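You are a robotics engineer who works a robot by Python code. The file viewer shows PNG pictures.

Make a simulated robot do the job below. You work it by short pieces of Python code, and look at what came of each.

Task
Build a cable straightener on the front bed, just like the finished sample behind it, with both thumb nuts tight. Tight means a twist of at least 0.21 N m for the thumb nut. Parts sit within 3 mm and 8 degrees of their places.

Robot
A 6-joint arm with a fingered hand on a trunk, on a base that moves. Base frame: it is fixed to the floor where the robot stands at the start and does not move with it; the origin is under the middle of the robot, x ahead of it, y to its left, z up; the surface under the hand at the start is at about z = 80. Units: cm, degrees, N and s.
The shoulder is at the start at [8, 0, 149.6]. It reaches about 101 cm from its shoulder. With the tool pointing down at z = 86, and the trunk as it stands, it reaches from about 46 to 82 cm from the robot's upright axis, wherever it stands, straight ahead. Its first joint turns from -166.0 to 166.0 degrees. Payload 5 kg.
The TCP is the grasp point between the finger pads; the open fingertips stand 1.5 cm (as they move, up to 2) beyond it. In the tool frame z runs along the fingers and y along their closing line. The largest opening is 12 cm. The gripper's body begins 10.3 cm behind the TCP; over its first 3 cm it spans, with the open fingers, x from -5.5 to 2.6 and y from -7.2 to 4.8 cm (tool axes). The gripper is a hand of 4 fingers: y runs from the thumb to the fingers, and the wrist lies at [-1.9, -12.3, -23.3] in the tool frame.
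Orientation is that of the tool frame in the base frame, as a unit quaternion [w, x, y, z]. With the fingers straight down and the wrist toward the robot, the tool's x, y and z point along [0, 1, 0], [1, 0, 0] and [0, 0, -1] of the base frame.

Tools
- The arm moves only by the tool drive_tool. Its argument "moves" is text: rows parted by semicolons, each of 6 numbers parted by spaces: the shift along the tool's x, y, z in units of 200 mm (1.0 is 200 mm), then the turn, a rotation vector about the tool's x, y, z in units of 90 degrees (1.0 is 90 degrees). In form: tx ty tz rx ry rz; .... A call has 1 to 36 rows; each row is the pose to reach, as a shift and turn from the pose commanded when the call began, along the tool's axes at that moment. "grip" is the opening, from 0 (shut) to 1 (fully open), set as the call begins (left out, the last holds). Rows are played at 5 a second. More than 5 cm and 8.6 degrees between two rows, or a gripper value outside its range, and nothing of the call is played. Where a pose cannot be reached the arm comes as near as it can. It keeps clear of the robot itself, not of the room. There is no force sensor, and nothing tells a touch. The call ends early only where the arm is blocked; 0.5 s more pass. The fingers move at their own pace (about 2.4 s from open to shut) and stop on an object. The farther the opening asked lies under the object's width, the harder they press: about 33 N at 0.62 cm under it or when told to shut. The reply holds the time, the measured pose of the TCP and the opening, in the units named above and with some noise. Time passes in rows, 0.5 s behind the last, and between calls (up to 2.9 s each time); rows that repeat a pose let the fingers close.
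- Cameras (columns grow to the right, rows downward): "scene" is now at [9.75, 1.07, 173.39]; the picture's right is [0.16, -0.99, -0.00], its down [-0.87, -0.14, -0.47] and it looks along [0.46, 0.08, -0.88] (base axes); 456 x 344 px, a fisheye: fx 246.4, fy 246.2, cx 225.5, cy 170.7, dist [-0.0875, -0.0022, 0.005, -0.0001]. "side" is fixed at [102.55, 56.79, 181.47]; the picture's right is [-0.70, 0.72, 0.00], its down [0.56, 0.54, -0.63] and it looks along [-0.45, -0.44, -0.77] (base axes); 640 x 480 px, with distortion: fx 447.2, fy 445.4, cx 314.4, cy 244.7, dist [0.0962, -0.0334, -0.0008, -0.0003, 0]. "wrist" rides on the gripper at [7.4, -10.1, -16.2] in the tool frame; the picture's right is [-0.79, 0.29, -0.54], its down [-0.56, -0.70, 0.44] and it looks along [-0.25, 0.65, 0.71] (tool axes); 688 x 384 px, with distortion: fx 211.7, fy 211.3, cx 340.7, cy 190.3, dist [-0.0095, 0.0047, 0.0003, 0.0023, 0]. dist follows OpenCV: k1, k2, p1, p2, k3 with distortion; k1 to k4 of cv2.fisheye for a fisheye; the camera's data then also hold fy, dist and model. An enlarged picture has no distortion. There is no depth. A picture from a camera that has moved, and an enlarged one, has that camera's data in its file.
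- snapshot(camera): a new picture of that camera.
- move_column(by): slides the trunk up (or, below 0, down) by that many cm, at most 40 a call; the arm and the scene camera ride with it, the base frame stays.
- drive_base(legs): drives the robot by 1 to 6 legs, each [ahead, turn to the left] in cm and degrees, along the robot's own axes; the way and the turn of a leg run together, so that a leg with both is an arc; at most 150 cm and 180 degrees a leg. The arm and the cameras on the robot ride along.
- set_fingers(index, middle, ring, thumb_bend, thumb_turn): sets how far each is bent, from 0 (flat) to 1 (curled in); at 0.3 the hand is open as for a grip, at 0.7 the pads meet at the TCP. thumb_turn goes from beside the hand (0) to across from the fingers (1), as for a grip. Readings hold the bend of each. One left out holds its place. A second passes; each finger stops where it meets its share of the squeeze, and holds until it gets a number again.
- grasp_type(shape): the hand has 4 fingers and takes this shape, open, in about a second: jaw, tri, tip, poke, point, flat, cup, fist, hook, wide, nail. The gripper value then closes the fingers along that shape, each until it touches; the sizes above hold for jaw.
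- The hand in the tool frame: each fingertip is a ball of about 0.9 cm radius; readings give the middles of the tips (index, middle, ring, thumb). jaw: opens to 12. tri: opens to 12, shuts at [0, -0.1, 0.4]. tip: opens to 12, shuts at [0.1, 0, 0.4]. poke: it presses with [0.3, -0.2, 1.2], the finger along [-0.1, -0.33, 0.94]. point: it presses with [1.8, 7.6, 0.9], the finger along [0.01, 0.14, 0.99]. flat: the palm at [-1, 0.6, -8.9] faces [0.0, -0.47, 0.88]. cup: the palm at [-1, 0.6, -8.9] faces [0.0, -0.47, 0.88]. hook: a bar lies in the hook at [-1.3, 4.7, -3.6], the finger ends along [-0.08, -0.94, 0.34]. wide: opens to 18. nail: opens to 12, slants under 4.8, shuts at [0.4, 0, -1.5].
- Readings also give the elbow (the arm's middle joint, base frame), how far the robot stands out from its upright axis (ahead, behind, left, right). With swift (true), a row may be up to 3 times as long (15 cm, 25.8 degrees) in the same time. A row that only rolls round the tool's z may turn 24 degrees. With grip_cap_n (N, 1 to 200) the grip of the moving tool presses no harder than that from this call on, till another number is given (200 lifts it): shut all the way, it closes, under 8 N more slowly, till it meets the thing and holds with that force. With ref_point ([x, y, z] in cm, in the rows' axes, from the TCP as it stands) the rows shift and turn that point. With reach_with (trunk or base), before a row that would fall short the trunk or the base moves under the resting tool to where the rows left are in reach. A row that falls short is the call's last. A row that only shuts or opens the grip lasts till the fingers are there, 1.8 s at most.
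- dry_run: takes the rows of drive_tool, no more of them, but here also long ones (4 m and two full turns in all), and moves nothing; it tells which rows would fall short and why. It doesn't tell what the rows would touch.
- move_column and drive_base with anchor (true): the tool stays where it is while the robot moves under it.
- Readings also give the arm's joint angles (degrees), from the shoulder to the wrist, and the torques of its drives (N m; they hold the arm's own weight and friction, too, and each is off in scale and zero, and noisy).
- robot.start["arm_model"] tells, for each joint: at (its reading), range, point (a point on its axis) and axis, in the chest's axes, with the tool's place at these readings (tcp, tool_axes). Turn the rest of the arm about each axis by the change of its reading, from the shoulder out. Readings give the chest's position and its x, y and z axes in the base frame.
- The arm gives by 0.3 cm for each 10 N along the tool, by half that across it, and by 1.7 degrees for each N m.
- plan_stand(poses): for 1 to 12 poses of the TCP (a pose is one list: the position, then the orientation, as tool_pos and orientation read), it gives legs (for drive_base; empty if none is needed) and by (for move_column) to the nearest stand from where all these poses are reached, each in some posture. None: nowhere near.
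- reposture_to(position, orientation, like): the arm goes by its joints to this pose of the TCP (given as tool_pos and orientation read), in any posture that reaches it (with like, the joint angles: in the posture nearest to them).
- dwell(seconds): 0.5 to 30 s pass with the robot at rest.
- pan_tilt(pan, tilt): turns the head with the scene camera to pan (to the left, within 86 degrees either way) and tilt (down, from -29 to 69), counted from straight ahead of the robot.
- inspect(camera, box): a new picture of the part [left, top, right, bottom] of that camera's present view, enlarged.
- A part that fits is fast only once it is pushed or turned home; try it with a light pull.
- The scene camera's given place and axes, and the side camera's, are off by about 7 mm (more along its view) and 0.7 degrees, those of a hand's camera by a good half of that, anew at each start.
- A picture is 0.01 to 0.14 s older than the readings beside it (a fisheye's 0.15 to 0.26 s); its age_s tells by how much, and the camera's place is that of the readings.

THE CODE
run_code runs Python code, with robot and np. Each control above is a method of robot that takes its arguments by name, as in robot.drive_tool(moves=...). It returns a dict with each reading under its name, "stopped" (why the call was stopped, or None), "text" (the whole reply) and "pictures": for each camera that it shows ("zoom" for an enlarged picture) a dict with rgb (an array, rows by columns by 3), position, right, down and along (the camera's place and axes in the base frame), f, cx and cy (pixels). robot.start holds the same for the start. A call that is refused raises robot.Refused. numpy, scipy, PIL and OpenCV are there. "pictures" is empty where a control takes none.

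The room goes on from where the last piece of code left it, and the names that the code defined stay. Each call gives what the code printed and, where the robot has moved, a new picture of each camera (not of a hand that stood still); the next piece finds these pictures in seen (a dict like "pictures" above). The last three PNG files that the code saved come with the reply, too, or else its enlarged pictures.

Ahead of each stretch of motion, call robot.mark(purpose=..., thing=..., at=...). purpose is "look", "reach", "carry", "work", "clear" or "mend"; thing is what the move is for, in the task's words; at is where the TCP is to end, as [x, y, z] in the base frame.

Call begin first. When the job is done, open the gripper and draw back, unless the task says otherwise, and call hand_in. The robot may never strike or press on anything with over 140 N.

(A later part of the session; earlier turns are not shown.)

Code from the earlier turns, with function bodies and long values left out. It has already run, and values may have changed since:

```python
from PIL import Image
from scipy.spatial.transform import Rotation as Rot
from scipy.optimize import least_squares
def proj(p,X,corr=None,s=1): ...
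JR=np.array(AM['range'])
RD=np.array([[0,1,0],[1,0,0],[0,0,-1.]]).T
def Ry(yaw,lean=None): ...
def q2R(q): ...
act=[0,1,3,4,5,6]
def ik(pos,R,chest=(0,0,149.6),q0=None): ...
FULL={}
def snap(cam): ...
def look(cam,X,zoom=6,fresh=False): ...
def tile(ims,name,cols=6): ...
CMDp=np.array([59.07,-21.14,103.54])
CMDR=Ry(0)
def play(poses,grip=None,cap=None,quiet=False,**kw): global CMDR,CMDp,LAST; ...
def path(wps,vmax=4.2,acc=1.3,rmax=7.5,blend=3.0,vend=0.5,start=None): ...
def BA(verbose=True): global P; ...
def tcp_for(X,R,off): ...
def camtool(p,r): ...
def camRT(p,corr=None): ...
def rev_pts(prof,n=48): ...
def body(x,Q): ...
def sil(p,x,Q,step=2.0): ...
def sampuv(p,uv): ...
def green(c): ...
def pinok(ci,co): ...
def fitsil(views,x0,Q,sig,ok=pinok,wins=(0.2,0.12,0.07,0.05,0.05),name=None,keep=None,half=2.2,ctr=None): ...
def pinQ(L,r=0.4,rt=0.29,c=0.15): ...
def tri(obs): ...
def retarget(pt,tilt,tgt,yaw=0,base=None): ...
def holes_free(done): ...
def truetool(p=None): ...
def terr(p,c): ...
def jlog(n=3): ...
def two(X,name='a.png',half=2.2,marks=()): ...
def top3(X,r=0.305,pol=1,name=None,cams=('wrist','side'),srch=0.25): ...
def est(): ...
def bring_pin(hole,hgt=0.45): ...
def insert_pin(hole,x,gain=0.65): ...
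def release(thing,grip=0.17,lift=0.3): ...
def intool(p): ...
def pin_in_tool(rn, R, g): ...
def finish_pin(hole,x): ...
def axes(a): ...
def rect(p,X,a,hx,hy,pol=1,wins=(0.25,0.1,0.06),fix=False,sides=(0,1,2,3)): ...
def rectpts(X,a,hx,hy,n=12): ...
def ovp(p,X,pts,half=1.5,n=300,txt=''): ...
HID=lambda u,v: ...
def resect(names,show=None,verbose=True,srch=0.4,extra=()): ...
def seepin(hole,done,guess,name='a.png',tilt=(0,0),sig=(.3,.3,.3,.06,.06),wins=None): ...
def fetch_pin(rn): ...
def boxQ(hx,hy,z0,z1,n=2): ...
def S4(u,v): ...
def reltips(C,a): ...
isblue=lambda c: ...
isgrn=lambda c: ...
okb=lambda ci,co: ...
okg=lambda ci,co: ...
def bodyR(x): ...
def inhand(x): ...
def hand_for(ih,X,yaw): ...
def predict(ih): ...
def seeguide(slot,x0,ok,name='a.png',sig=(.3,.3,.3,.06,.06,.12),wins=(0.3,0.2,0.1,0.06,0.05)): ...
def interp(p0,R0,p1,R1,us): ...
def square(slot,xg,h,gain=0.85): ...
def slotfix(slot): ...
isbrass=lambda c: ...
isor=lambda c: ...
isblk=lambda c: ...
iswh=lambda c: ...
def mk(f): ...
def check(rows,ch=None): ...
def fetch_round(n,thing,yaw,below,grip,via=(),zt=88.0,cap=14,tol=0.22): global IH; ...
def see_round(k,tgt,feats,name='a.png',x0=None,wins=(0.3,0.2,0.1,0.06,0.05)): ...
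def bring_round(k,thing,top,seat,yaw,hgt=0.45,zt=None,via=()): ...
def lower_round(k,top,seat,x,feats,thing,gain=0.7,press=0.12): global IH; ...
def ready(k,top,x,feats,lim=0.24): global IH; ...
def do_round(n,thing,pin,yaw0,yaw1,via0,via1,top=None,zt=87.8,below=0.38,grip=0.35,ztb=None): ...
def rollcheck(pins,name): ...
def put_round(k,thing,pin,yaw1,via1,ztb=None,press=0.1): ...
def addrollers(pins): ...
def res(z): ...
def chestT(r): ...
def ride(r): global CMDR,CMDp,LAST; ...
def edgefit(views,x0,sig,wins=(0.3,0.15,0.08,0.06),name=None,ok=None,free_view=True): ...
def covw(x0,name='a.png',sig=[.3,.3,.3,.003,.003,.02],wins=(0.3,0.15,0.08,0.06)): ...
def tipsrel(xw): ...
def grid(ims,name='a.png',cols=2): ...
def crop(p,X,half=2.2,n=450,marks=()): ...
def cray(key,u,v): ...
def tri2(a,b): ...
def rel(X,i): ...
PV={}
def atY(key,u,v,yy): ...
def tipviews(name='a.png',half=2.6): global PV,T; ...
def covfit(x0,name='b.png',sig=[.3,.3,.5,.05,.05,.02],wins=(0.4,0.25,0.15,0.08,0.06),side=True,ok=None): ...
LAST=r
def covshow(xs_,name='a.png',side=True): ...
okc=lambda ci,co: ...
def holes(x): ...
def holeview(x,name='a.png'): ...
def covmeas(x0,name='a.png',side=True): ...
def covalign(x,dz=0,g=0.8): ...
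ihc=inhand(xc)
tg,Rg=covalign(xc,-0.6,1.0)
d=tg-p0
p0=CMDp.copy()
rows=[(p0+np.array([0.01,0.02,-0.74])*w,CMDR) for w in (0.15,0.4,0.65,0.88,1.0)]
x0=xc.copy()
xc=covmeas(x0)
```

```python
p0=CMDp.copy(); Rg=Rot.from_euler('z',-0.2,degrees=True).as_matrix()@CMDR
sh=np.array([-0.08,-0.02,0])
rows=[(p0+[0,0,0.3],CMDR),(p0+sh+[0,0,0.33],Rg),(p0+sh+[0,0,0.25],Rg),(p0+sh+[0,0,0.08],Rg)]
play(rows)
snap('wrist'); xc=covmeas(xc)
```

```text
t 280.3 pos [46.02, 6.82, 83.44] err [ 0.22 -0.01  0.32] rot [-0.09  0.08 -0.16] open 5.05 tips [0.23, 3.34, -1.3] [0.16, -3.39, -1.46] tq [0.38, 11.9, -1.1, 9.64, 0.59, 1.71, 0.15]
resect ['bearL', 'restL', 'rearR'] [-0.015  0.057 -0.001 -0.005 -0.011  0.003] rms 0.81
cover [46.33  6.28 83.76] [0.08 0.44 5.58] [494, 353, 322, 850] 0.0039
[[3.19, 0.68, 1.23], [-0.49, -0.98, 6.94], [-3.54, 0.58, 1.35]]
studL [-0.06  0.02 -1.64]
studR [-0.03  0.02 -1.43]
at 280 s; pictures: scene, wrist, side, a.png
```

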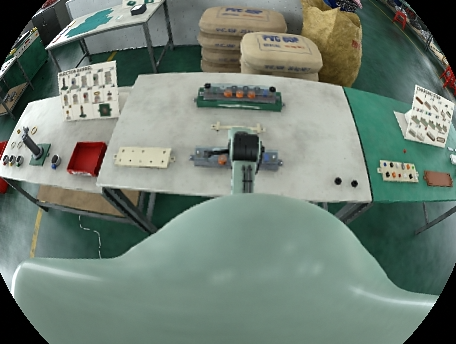

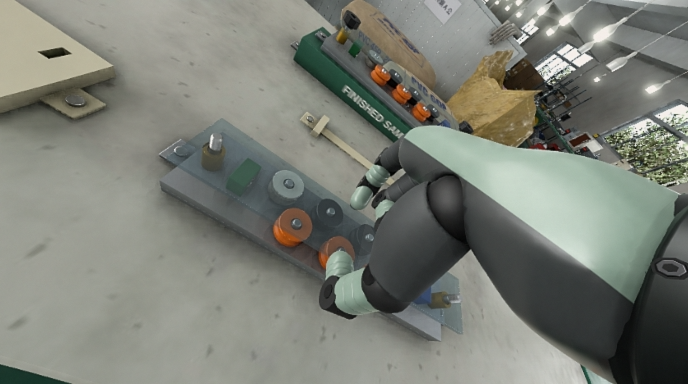

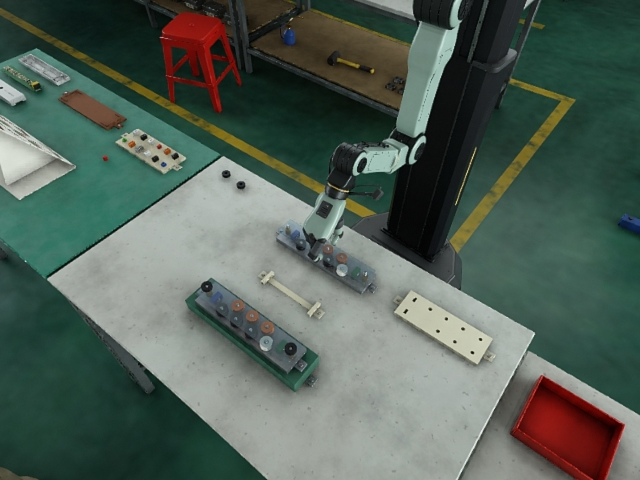

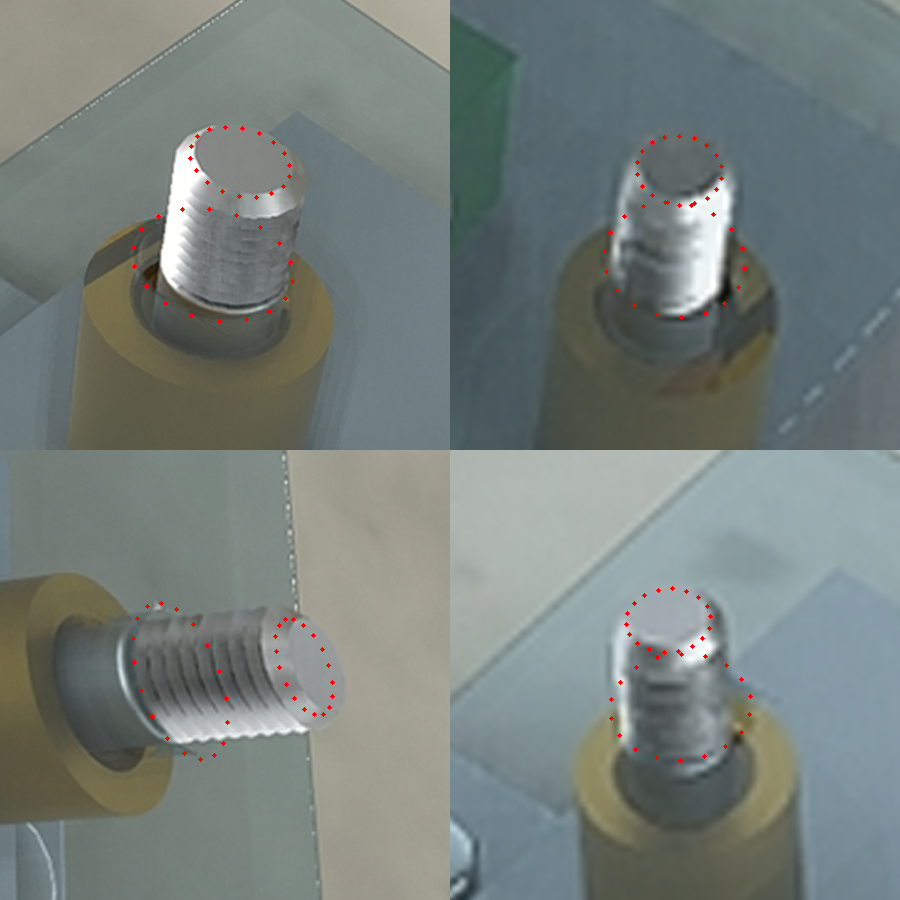

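```python
print(JR, LAST['chest position'], LAST['joints allow a turn about the tool\'s z of'] if "joints allow a turn about the tool's z of" in LAST else LAST.keys())
def yawrange(X,ch,lean=None,margin=3):
    out=[]
    q0,e,_=ik(X,Ry(0,lean),ch,LAST['joint angles'])
    if e>0.05: return None
    for sg in (1,-1):
        q=q0.copy(); last=0
        for a in np.arange(5,200,5):
            q2,e,_=ik(X,Ry(sg*a,lean),ch,q)
            if e>0.05 or np.any((q2<JR[:,0]+margin)[act]) or np.any((q2>JR[:,1]-margin)[act]) or np.abs(q2-q).max()>14: break
            q=q2; last=sg*a
        out.append(int(last))
    return out
for cx in (-9,-14,-20):
    for cz in (122,132.6,142,152):
        print(cx,cz,[yawrange(np.array([*P[n][:2],86.2]),(cx,0,cz)) for n in ('studL','studR')])
ims=[]
for n,X in (('N1',np.array([43.2,-40.6,81.6])),('N2',np.array([43.3,-33.1,81.6]))):
    for cam in ('side','scene'):
        p=look(cam,X,6); ims.append(crop(p,X-[0,0,.6],2.5,400,[X])[0])
tile(ims,'a.png',4)
```

```text
[[-164.  164.]
 [ -66.  124.]
 [   0.    0.]
 [   2.  147.]
 [-164.  164.]
 [-115.  115.]
 [-172.  172.]] [-8.7, -0.14, 132.55] [70.0, -80.0]
-9 122 [[55, -5], [20, -35]]
-9 132.6 [[95, -45], [60, -75]]
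-9 142 [[120, -65], [90, -95]]
-9 152 [[175, -140], [155, -170]]
-14 122 [[70, -20], [40, -50]]
-14 132.6 [[100, -55], [70, -80]]
-14 142 [[140, -80], [105, -105]]
-14 152 [[130, -105], [105, -140]]
-20 122 [[85, -40], [60, -65]]
-20 132.6 [[120, -65], [90, -90]]
-20 142 [[130, -110], [105, -135]]
-20 152 [[100, -80], [75, -105]]
at 280 s; pictures: a.png
```

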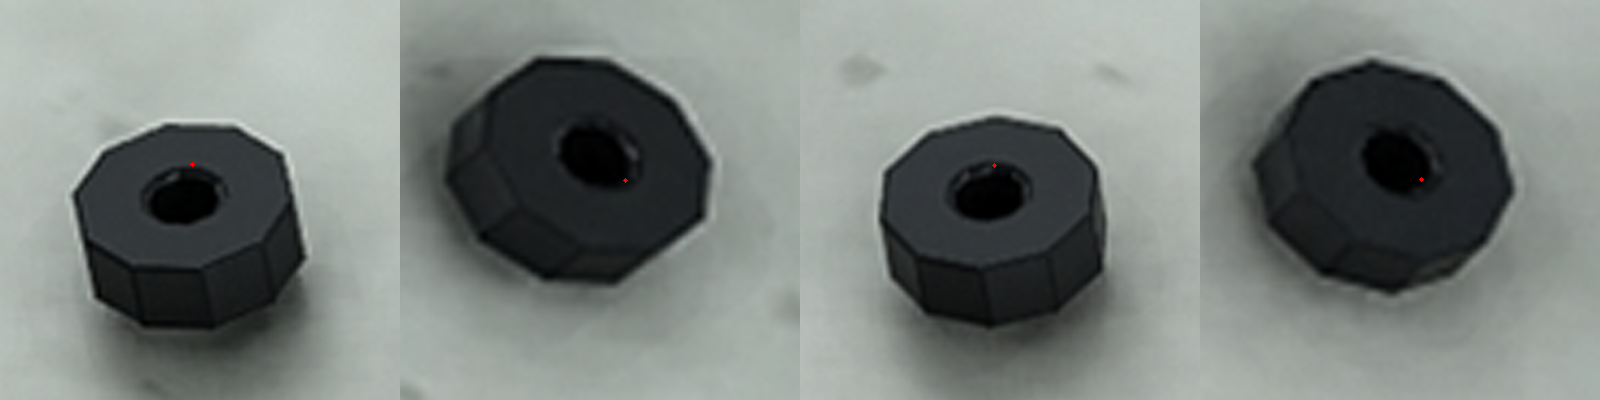

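```python
for cz in (147,149,151,153,155):
    ch=(-8.7,-0.14,cz)
    print(cz,[yawrange(np.array([*P[n][:2],z]),ch) for n in ('studL','studR') for z in (85.9,87.2)],[np.round(ik(np.array([43.5,y,81.6]),Ry(yw),ch,LAST['joint angles'])[0]).tolist() for y,yw in ((-40.3,0),(-40.3,30))],[round(ik(np.array([43.5,y,81.6]),Ry(yw),ch,LAST['joint angles'])[1],2) for y,yw in ((-40.3,0),(-40.3,30),(-33,0),(-33,60))])
for n in ('studL','studR'):
    q=LAST['joint angles']
    q0=ik(np.array([*P[n][:2],86.5]),Ry(0),(-8.7,-0.14,151),q)[0]
    for sg in (1,-1):
        q=q0
        for a in range(0,181,10):
            q,e,_=ik(np.array([*P[n][:2],86.5]),Ry(sg*a),(-8.7,-0.14,151),q)
            if a%30==0: print(n,sg*a,np.round(q[act]),round(e,2))
def nutQ(R=1.4,h0=0.5,h1=1.6,rc=0.8):
    a=np.radians(np.arange(0,360,36)); b=np.radians(np.arange(0,360,15))
    return np.array([[R*np.cos(t),R*np.sin(t),z] for t in a for z in (h0,h1)]+[[rc*np.cos(t),rc*np.sin(t),0] for t in b])
NQ=nutQ()
oknut=lambda ci,co:(ci.mean(-1)<75)&(co.mean(-1)>ci.mean(-1)+15)
NX={}
for n,X in (('N1',np.array([43.5,-40.2,80.03])),('N2',np.array([43.6,-32.8,80.03]))):
    p=look('side',X+[0,0,1],6); best=None
    for yw in (0,12,24):
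        x,sd,nn,e=fitsil([p],[*X,0,0,np.radians(yw)],NQ[:20],[.5,.5,.01,.001,.001,.5],ok=oknut,wins=(0.4,0.25,0.12,0.07))
        if best is None or e<best[1]: best=(x,e)
    x,sd,nn,e=fitsil([p],best[0],NQ[:20],[.5,.5,.01,.001,.001,.5],ok=oknut,wins=(0.1,0.07),name=n+'.png'); NX[n]=x; print(n,np.round(x[:3],2),np.degrees(x[5]),nn,e)
```

```text
147 [[150, -85], [140, -80], [110, -115], [105, -110]] [[53.0, 22.0, 0.0, 64.0, 32.0, -66.0, -61.0], [54.0, 36.0, 0.0, 42.0, 38.0, -76.0, -93.0]] [np.float64(0.0), np.float64(0.0), np.float64(0.0), np.float64(0.0)]
149 [[190, -95], [155, -85], [130, -120], [115, -115]] [[53.0, 23.0, 0.0, 59.0, 33.0, -62.0, -63.0], [54.0, 38.0, 0.0, 34.0, 39.0, -72.0, -97.0]] [np.float64(0.0), np.float64(0.0), np.float64(0.0), np.float64(0.0)]
151 [[190, -140], [190, -100], [160, -140], [150, -125]] [[53.0, 24.0, 0.0, 54.0, 34.0, -59.0, -66.0], [54.0, 44.0, 0.0, 19.0, 41.0, -65.0, -103.0]] [np.float64(0.0), np.float64(0.0), np.float64(0.0), np.float64(0.29)]
153 [[165, -135], [175, -140], [150, -170], [155, -170]] [[53.0, 26.0, 0.0, 48.0, 36.0, -55.0, -69.0], [54.0, 46.0, 0.0, 10.0, 43.0, -60.0, -108.0]] [np.float64(0.0), np.float64(1.39), np.float64(0.0), np.float64(1.55)]
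155 [[150, -120], [160, -130], [125, -160], [140, -170]] [[53.0, 28.0, 0.0, 40.0, 38.0, -51.0, -73.0], [54.0, 46.0, 0.0, 9.0, 43.0, -58.0, -108.0]] [np.float64(0.0), np.float64(2.58), np.float64(0.0), np.float64(2.8)]
studL 0 [-28.  -0.  96. -18. -63.  31.] 0.0
studL 30 [-18.  -0.  96.   8. -60. -14.] 0.0
studL 60 [-11.   6.  89.  29. -71. -53.] 0.0
studL 90 [ -9.  15.  77.  37. -86. -82.] 0.0
studL 120 [ -11.   25.   61.   35.  -98. -108.] 0.0
studL 150 [ -15.   35.   43.   26. -105. -134.] 0.0
studL 180 [ -20.   44.   27.   13. -106. -160.] 0.0
studL 0 [-28.  -0.  96. -18. -63.  31.] 0.0
studL -30 [-35.   5.  89. -34. -79.  67.] 0.0
studL -60 [-38.  14.  77. -37. -96.  95.] 0.0
studL -90 [ -36.   25.   62.  -31. -108.  122.] 0.0
studL -120 [ -32.   35.   44.  -18. -112.  150.] 0.0
studL -150 [ -26.   44.   28.   -2. -108.  172.] 2.33
studL -180 [ -21.   42.   32.   13. -109.  172.] 15.35
studR 0 [ 14.  -1.  97.  10. -60. -16.] 0.0
studR 30 [ 21.   5.  90.  29. -72. -54.] 0.0
studR 60 [ 23.  14.  78.  37. -87. -83.] 0.0
studR 90 [  21.   24.   63.   35. -100. -109.] 0.0
studR 120 [  16.   34.   47.   26. -107. -135.] 0.0
studR 150 [  11.   40.   34.   12. -110. -160.] 0.0
studR 180 [   5.   39.   36.   -3. -113. -172.] 6.83
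studR 0 [ 14.  -1.  97.  10. -60. -16.] 0.0
studR -30 [  4.  -2.  98. -17. -63.  30.] 0.0
studR -60 [ -4.   4.  91. -33. -79.  66.] 0.0
studR -90 [ -7.  13.  80. -37. -96.  94.] 0.0
studR -120 [  -5.   23.   65.  -31. -108.  120.] 0.0
studR -150 [  -1.   32.   49.  -19. -114.  148.] 0.0
studR -180 [   5.   40.   36.   -3. -112.  172.] 1.62
N1 [ 43.68 -40.17  80.03] 23.36123617874225 [161] 0.007256334362414121
N2 [ 43.73 -32.77  80.03] 47.02304565627222 [168] 0.012546189589883716
at 280 s; pictures: N1.png, N2.png
```

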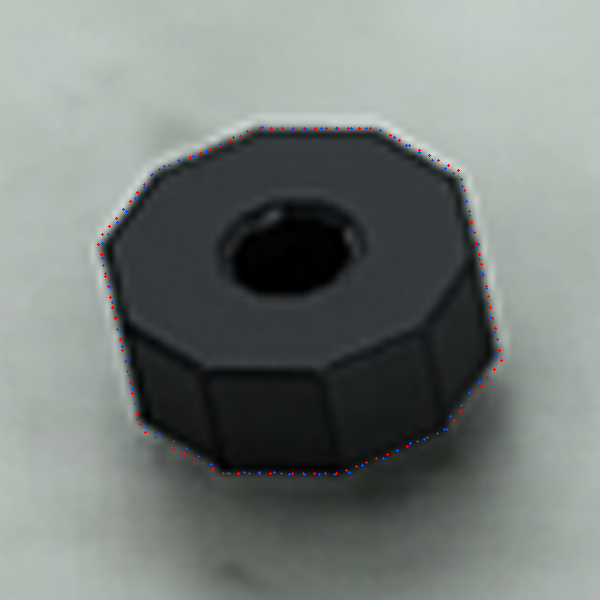

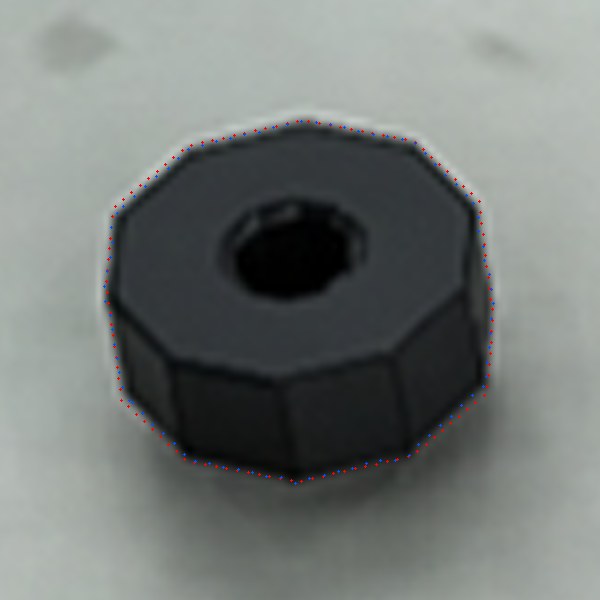

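```python
p0=CMDp.copy(); R0=CMDR.copy()
play([(p0-[0,0,0.1],R0)],quiet=True)
robot.mark(purpose='clear',thing='cover',at=[45.5,3.0,89.5])
rows=[(p0-[0,0,0.05],R0),(p0+[0,0,0.2],R0)]
CMDp_,CMDR_=CMDp,CMDR; CMDp,CMDR=rows[-1]
rows+=path([(p0+[0,0,2.5],R0),(np.array([45.7,3.0,89.5]),Ry(3))],vmax=2.5,acc=0.8,vend=0.4); CMDp,CMDR=CMDp_,CMDR_
print(np.round([r[0] for r in rows],1).tolist())
play(rows,grip=5.45/12)
x0=xc.copy(); x0[2]=83.68; x0[4]=0
snap('wrist'); xc=covmeas(x0)
```

```text
[[45.8, 6.8, 83.1], [45.8, 6.8, 83.3], [45.8, 6.8, 84.0], [45.8, 6.7, 85.2], [45.8, 5.7, 86.8], [45.7, 4.4, 88.1], [45.7, 3.5, 89.0], [45.7, 3.0, 89.5]]
t 283.2 pos [46.01, 2.86, 90.04] err [ 0.31 -0.14  0.54] rot [0.32 0.17 0.08] open 5.48 tips [0.03, 3.59, -0.96] [0.14, -3.66, -1.09] tq [0.76, 12.84, -0.52, 8.85, 0.14, 1.47, 0.01]
resect ['studL', 'bearL', 'restL', 'rearR'] [-0.093  0.114 -0.031  0.015 -0.008 -0.035] rms 0.59
cover [46.32  6.27 83.65] [ 0.05 -0.    5.54] [627, 506, 145, 959] 0.0042
[[3.02, -3.49, 7.25], [-1.15, -4.52, 11.9], [-4.21, -3.06, 7.39]]
studL [-0.07  0.02 -1.65]
studR [-0.05  0.02 -1.65]
at 283 s; pictures: scene, wrist, side, a.png
```

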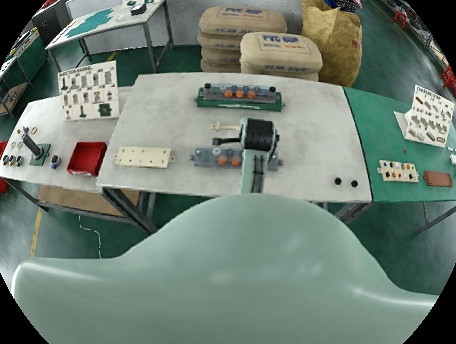

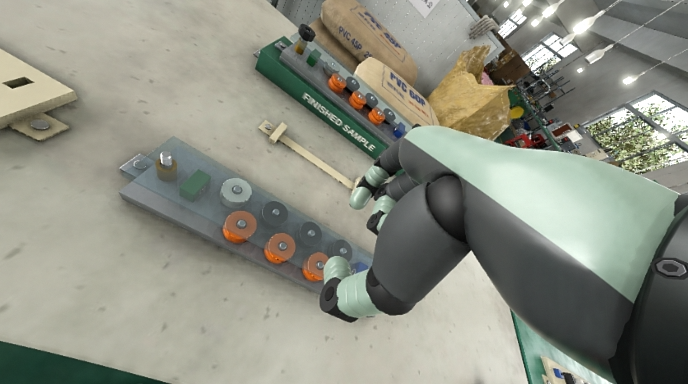

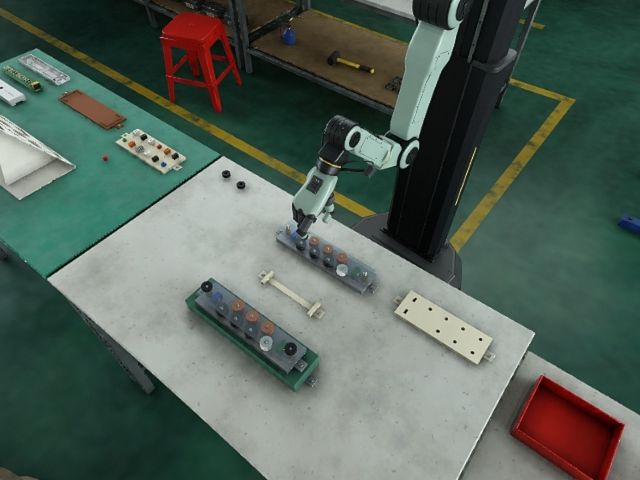

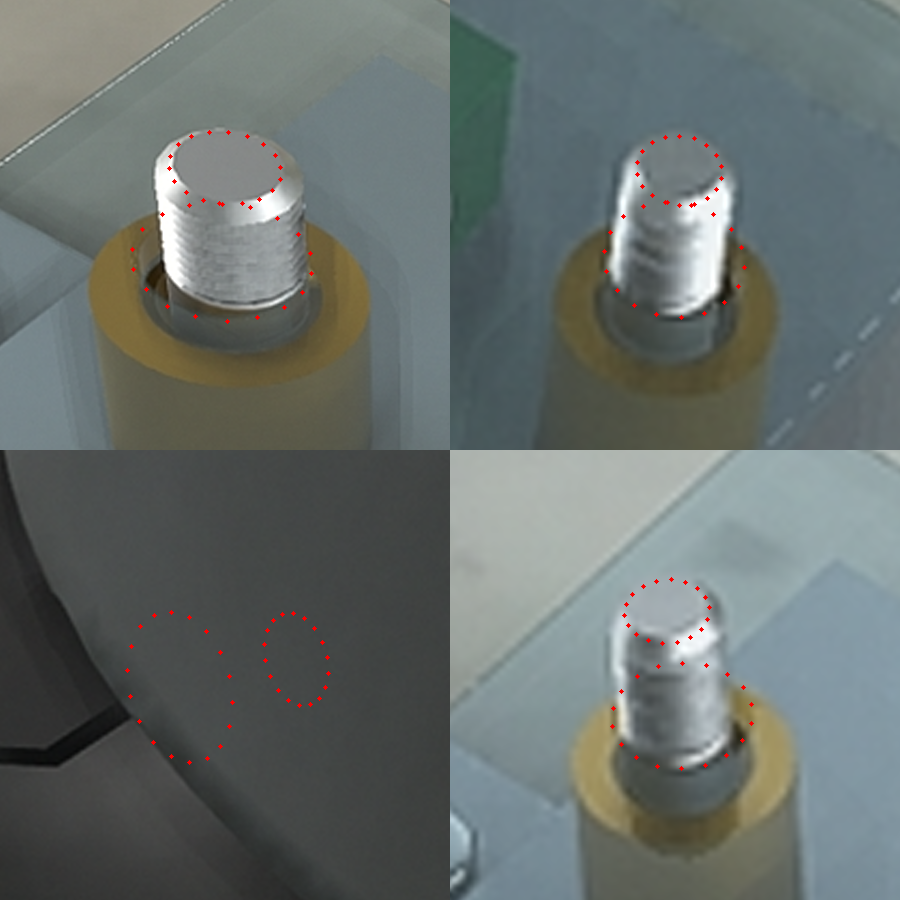

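```python
X=NX['N2'][:3]
robot.mark(purpose='reach',thing='thumb nut',at=[round(X[0],2),round(X[1],2),81.7])
r=robot.grasp_type(shape='tri'); LAST=r; FULL.clear()
r=robot.move_column(by=19.0,anchor=True); LAST=r; FULL.clear(); print(r['time_s'],r['chest position'],r['tool_pos'],r['stopped'],np.round(np.array(r['tool_pos'])-CMDp,2))
yw=-7.0; Rn=Ry(yw); tg=X+[0,0,4.6]-Rn@np.array([0,-0.15,0])-[0.1,0,0]
rows=path([(np.array([44.6,-18,89.3]),Ry(-3)),(tg,Rn)],vmax=4.2,acc=1.0); print(len(rows),check(rows))
play(rows,grip=4.3/12,cap=15)
print(LAST['fingertips'],LAST['chest position'])
snap('wrist')
vw=[look('wrist',X+[0,0,1],6),look('side',X+[0,0,1],6)]
x,sd,nn,e=fitsil(vw[:1],NX['N2'],NQ,[.5,.5,.05,.001,.001,.2],ok=oknut,wins=(0.4,0.25,0.12,0.07,0.05),name='a.png'); print(np.round(x[:3],2),np.degrees(x[5]),nn,e); xn=x
t_,R_=truetool(); print(t_-CMDp, inhand(x)[0])
```

```text
287.6 [-8.63, -0.11, 151.57] [46.06, 2.84, 89.76] None [ 0.36 -0.16  0.26]
12 (np.float64(0.0), array([  1.,  -6.,  77.,   2., -66., -46.]), array([ 46.,  12., 106.,  26., -61.,  -4.]))
t 290.4 pos [44.27, -32.98, 85.07] err [ 0.5  -0.2   0.44] rot [ 0.16 -0.01  0.35] open 4.22 tips [1.13, 2.99, 0.51] [-0.02, -3.12, 0.46] tq [0.99, 16.7, -0.53, 11.45, 1.0, 1.12, 0.17]
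[[1.13, 2.99, 0.51], [-1.16, 3.08, 0.43], [-3.34, -0.82, -6.52], [-0.02, -3.12, 0.46]] [-8.62, -0.16, 151.56]
[ 43.94 -33.24  79.24] 47.28933977829057 [163] 0.009733436124008291
[ 0.55989108 -0.1444994   0.41068927] [-0.37404951 -0.34071412  5.79256296]
at 290 s; pictures: scene, wrist, side, a.png
```

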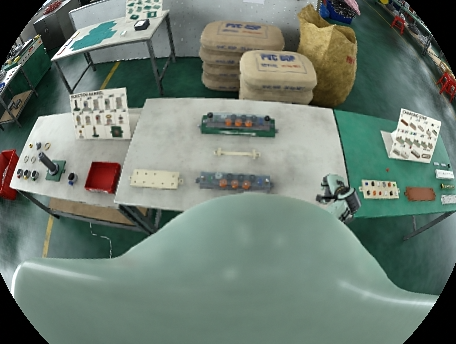

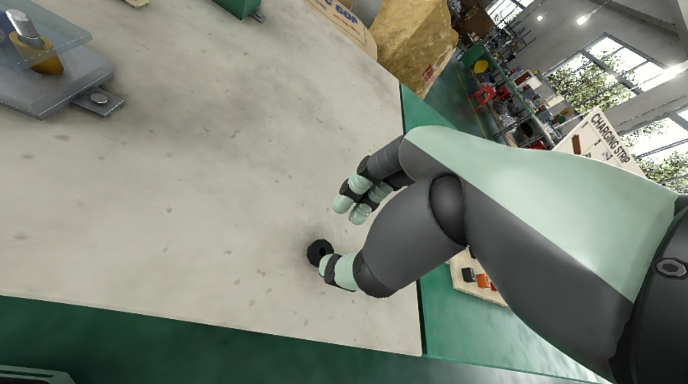

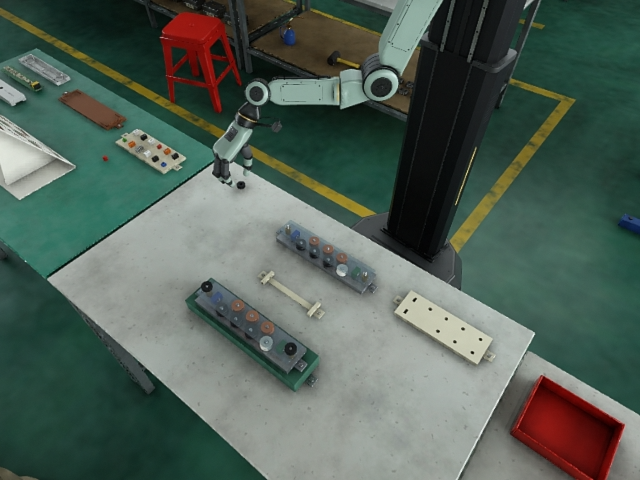

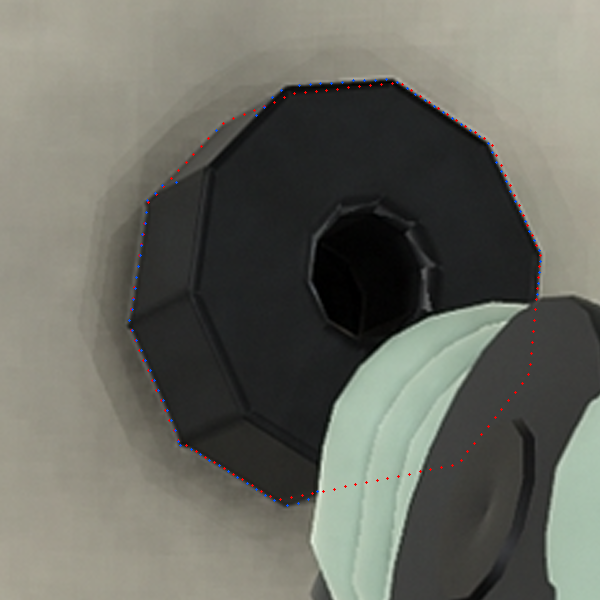

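```python
def nutQ(R=1.4,h0=0.5,h1=1.6,rc=0.8,ch=0.05):
    a=np.radians(np.arange(0,360,36)); b=np.radians(np.arange(0,360,15))
    return np.array([[r*np.cos(t),r*np.sin(t),z] for t in a for r,z in ((R-ch,h0),(R,h0+ch),(R,h1-ch),(R-ch,h1))]+[[rc*np.cos(t),rc*np.sin(t),0] for t in b])
resect(['studR','bearR'])
vw=[look('wrist',X+[0,0,1],6),look('side',X+[0,0,1],6)]
res=[]
for R in (1.34,1.37,1.4):
  for h0,h1 in ((0.5,1.6),(0.4,1.5),(0.5,1.5),(0.4,1.6),(0.3,1.5),(0.3,1.4),(0.6,1.7),(0.5,1.7)):
    Q=nutQ(R,h0,h1,0.6)
    x,sd,nn,e=fitsil(vw[:1],[43.75,-32.8,80.03,0,0,np.radians(47.2)],Q,[.5,.5,.001,.0001,.0001,.2],ok=oknut,wins=(0.25,0.12,0.07))
    x2,sd,nn2,e2=fitsil(vw[1:],[43.75,-32.8,80.03,0,0,np.radians(47.2)],Q,[.5,.5,.001,.0001,.0001,.2],ok=oknut,wins=(0.25,0.12,0.07))
    res.append((round(e,4),round(e2,4),R,h0,h1,np.round(x[:2],2).tolist(),np.round(x2[:2],2).tolist()))
for r_ in sorted(res)[:10]: print(r_)
```

```text
resect ['bearR'] [-0.058 -0.025 -0.081  0.008 -0.019  0.001] rms 0.24
(np.float64(0.003), np.float64(0.0144), 1.4, 0.5, 1.5, [43.53, -32.89], [43.62, -32.85])
(np.float64(0.0054), np.float64(0.0156), 1.37, 0.4, 1.5, [43.56, -32.89], [43.6, -32.88])
(np.float64(0.0064), np.float64(0.015), 1.37, 0.5, 1.6, [43.51, -32.85], [43.66, -32.79])
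(np.float64(0.0094), np.float64(0.0154), 1.34, 0.4, 1.6, [43.54, -32.86], [43.62, -32.84])
(np.float64(0.0101), np.float64(0.0154), 1.34, 0.3, 1.5, [43.59, -32.9], [43.56, -32.93])
(np.float64(0.0103), np.float64(0.0157), 1.37, 0.3, 1.4, [43.6, -32.93], [43.54, -32.97])
(np.float64(0.0105), np.float64(0.0069), 1.37, 0.6, 1.7, [43.47, -32.82], [43.71, -32.7])
(np.float64(0.0113), np.float64(0.0161), 1.34, 0.5, 1.7, [43.49, -32.83], [43.68, -32.75])
(np.float64(0.0118), np.float64(0.0273), 1.34, 0.6, 1.7, [43.48, -32.79], [43.69, -32.68])
(np.float64(0.0119), np.float64(0.0062), 1.4, 0.3, 1.4, [43.6, -32.95], [43.54, -32.98])
at 290 s; pictures: 1665_zoom.png, 1666_zoom.png, 1667_zoom.png
```

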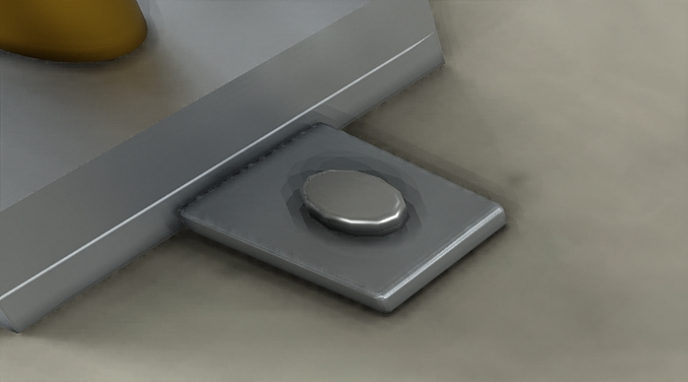

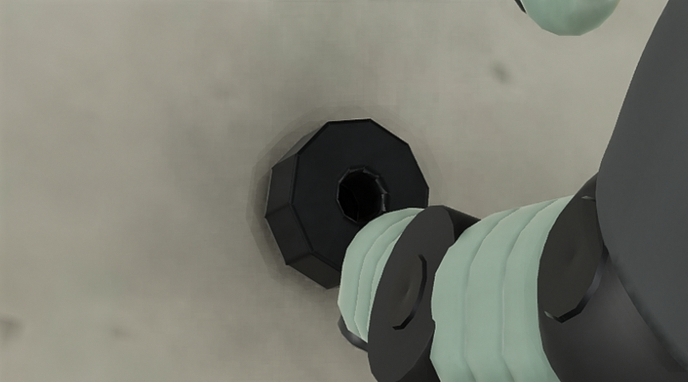

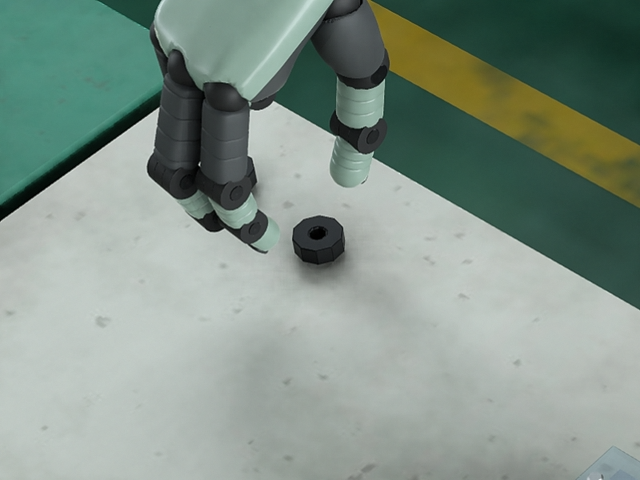

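```python
NQ=nutQ(1.4,0.5,1.5,0.75); NH=NQ[:40]
def resync():
    global CMDp,CMDR
    t_,R_=truetool(); CMDp=(t_+np.array(LAST['tool_pos']))/2; CMDR=q2R(LAST['orientation'])
resync(); print(CMDp)
xn=np.array([43.55,-32.88,80.03,0,0,np.radians(47.2)])
Rn=Ry(-6.8); tg=xn[:3]+[0,0,1.72]-Rn@np.array([0,-0.15,0])
rows=path([(tg+[0,0,1.8],Rn),(tg,Rn)],vmax=1.3,acc=0.5); print(len(rows),check(rows))
play(rows)
def nutfit(x0,views=('wrist',),sig=[.5,.5,.01,.001,.001,.2],name='a.png',Q=None,wins=(0.25,0.12,0.07,0.05),ok=None):
    vw=[look(c,body(x0,np.array([0,0,0.8])),6) for c in views]
    x,sd,nn,e=fitsil(vw,x0,NH if Q is None else Q,sig,ok=ok or oknut,wins=wins,name=name,half=2.6); print('nut',np.round(x[:3],2),np.round(np.degrees(x[3:]),1),nn,round(e,4),'inhand',np.round(inhand(x)[0],2)); return x
snap('wrist'); xn=nutfit(xn,('wrist',)); print(LAST['fingertips'])
```

```text
[ 44.28193639 -32.90851281  85.07174211]
4 (np.float64(0.0), array([ 46.,  12.,  71.,  26., -61., -49.]), array([ 46.,  13.,  76.,  27., -57., -46.]))
t 291.5 pos [43.34, -32.96, 81.64] err [-0.36 -0.06 -0.11] rot [ 0.01  0.16 -0.33] open 4.22 tips [1.13, 2.99, 0.51] [-0.02, -3.12, 0.46] tq [0.89, 16.37, -1.15, 10.82, 1.06, 0.97, 0.12]
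nut [ 43.66 -32.97  80.03] [-0.   0.  45.7] [208] 0.004 inhand [0.02 0.04 1.68]
[[1.13, 2.99, 0.51], [-1.16, 3.08, 0.43], [-3.34, -0.82, -6.52], [-0.02, -3.12, 0.46]]
at 292 s; pictures: scene, wrist, side, a.png
```

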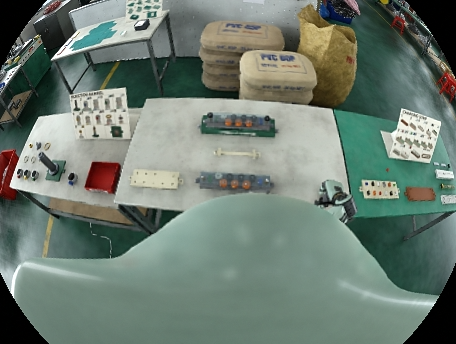

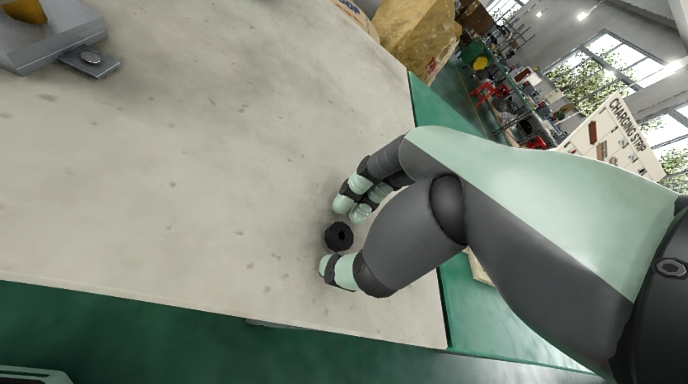

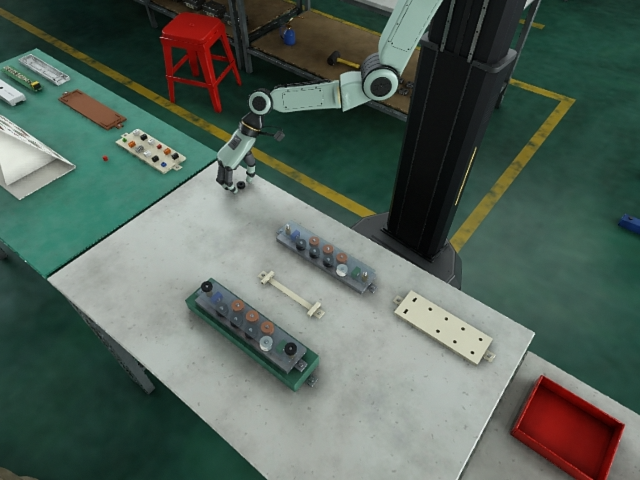

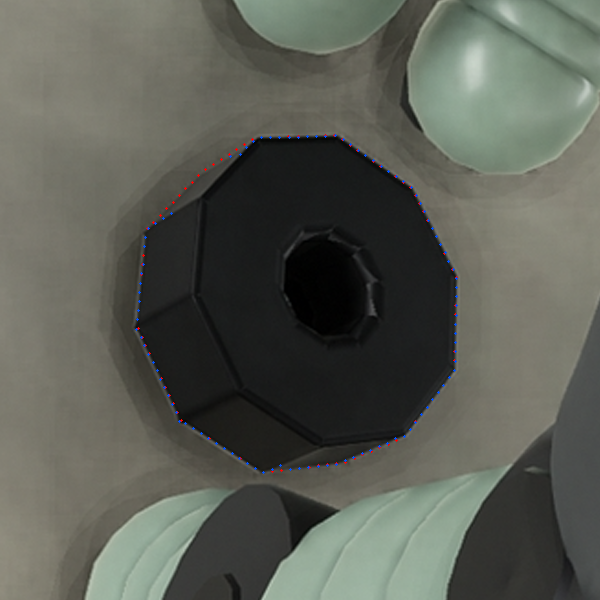

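```python
play([(CMDp,CMDR)],grip=0,cap=15)
print(LAST['fingertips'],LAST['bend'])
snap('wrist'); xn=nutfit(xn,('wrist','side'),sig=[.5,.5,.05,.03,.03,.2])
ihn=inhand(xn); print(np.degrees(Rot.from_matrix(ihn[1]@RD).as_rotvec()))
```

```text
t 293.0 pos [43.34, -32.95, 81.67] err [-0.36 -0.05 -0.08] rot [ 0.   -0.   -0.33] open 1.9 tips [1.16, 1.75, 0.54] [-0.03, -1.88, 0.26] tq [0.41, 17.09, -1.5, 10.18, 0.99, 0.94, 0.1]
[[1.16, 1.75, 0.54], [-1.2, 1.91, 0.43], [-3.27, -0.73, -6.91], [-0.03, -1.88, 0.26]] [0.64, 0.64, 0.97, 0.64, 1.0]
nut [ 43.76 -32.85  80.15] [-6.2 -4.  48.9] [134, 94] 0.0214 inhand [0.15 0.12 1.59]
[ -5.9903117    4.24977796 -56.28669113]
at 293 s; pictures: scene, wrist, side, a.png
```

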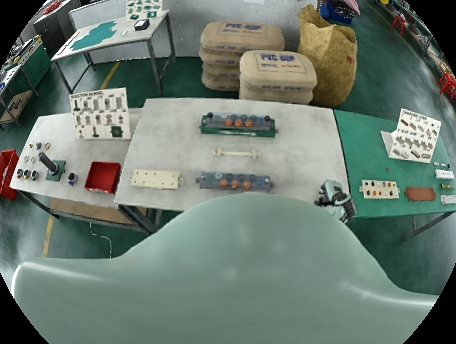

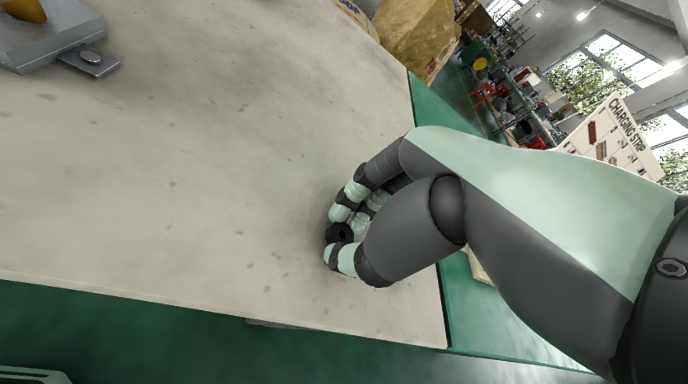

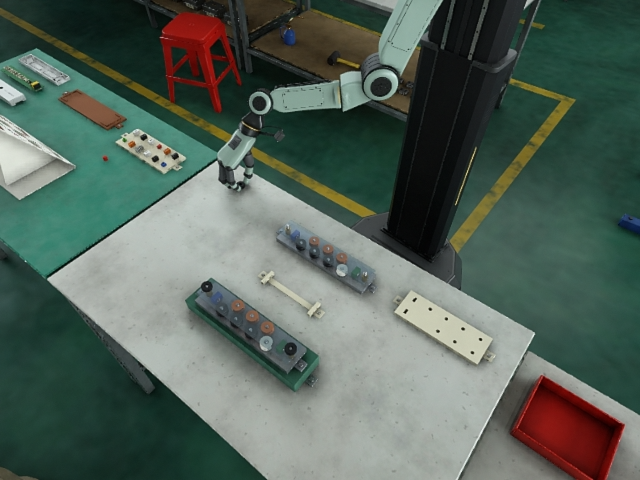

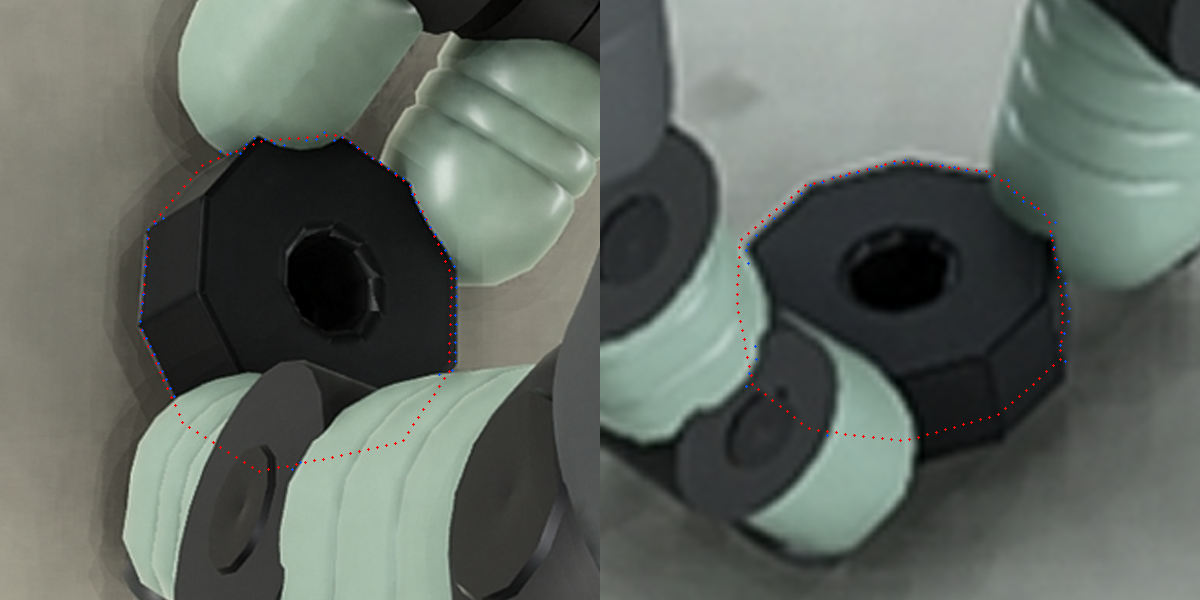

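```python
x0=np.array([43.66,-32.97,80.06,0.03,0,np.radians(45.7)])
oknw=lambda ci,co:(ci.mean(-1)<70)&(co.mean(-1)>ci.mean(-1)+12)&~green(co)
xa=nutfit(x0,('wrist',),sig=[.5,.5,.03,.1,.1,.2],ok=oknw,name='a.png')
oks=lambda ci,co:(ci.mean(-1)<75)&(co.mean(-1)>ci.mean(-1)+8)
xb=nutfit(x0+[-0.05,0.1,0,0,0,0],('side',),sig=[.5,.5,.03,.1,.1,.2],ok=oks,name='b.png',wins=(0.15,0.1,0.06))
p=look('wrist',body(xa,np.array([0,0,0.9])),6); im,M=crop(p,body(xa,np.array([0,0,0.9])),2.0,900)
Image.fromarray((255*(im/255.)**0.5).astype(np.uint8)).save('c.png'); PV['n']=(p,M)
```

```text
nut [ 43.78 -33.03  80.06] [-0.7  0.7 47.2] [98] 0.0051 inhand [-0.02  0.16  1.68]
nut [ 43.68 -32.91  80.06] [ 3.3  0.9 46. ] [124] 0.0063 inhand [0.08 0.04 1.68]
at 293 s; pictures: a.png, b.png, c.png
```

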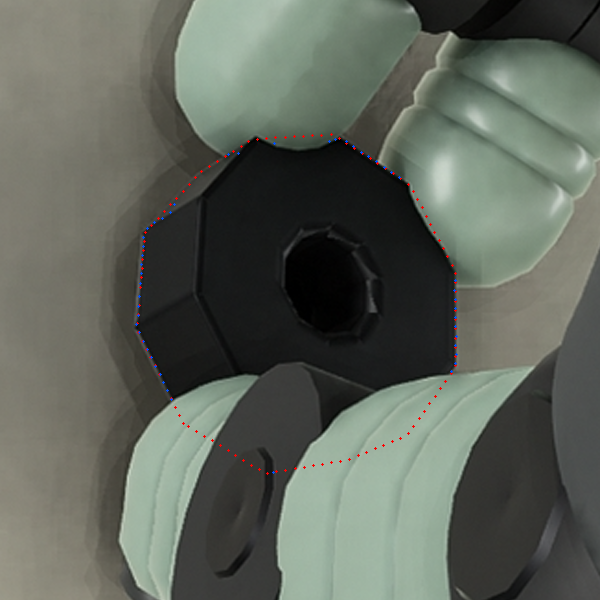

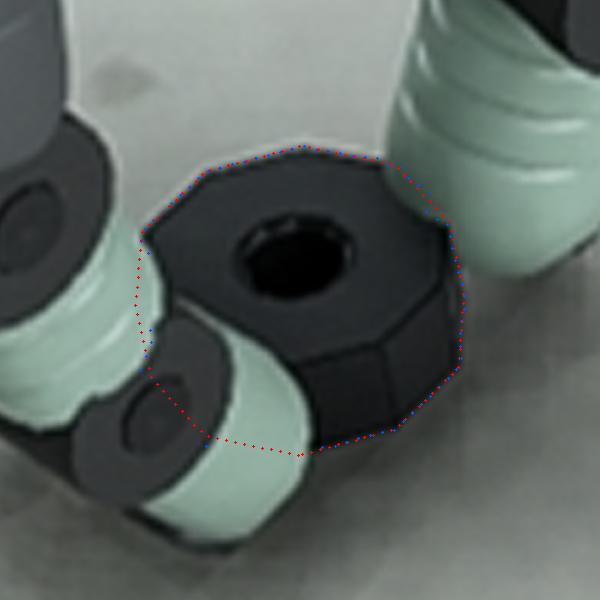

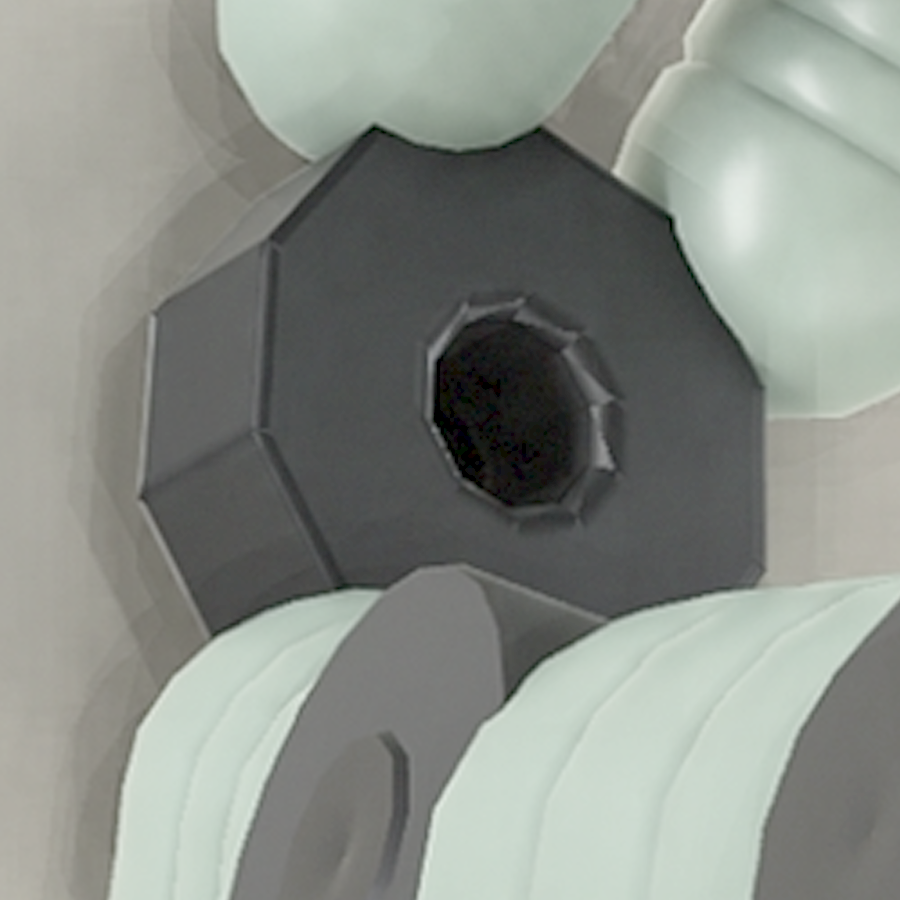

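```python
def nutpnp(x0,top,bot,ctr=None,zs=0.05,key='n'):
    p,M=PV[key]; a=np.radians(np.arange(0,360,36))
    pr=lambda x,Q:(lambda uv:uv@M[:,:2].T+M[:,2])(proj(p,body(x,Q)))
    Qs=[];U=[]
    for pts,z in ((top,1.45),(bot,0.55)):
        V=np.stack([1.4*np.cos(a),1.4*np.sin(a),0*a+z],1); uv=pr(x0,V)
        for q in pts: Qs.append(V[np.argmin(np.linalg.norm(uv-q,axis=1))]); U.append(q)
    if ctr is not None: Qs.append([0,0,1.5]); U.append(ctr)
    Qs=np.array(Qs,float);U=np.array(U,float)
    s=least_squares(lambda x:np.concatenate([(pr(x,Qs)-U).ravel()/2.0,[(x[2]-x0[2])/zs]]),x0); x=s.x
    print('pnp',np.round(x[:3],2),np.round(np.degrees(x[3:]),1),'res',np.round(s.fun[:-1]*2,1).tolist(),'inhand',np.round(inhand(x)[0],2)); return x
xp_=nutpnp(xa,[(266,243),(254,432),(375,124),(541,125),(673,216),(765,387),(765,573)],[(154,317),(141,497)],(521,411))
ihn=inhand(xp_); print('axis in hand',np.round(np.degrees(ihn[1][:,2]),1))
```

```text
pnp [ 43.77 -33.02  80.05] [ 0.4 -0.4 46.5] res [-1.4, 0.3, -1.8, 3.5, -2.5, 1.4, -12.5, -5.7, 2.8, 4.1, 0.5, 4.0, 0.7, 2.3, 5.3, -7.6, 3.7, -0.1, 5.0, -2.1] inhand [-0.02  0.14  1.68]
axis in hand [  0.    0.5 -57.3]
at 293 s; pictures: none, as the robot has not moved
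```

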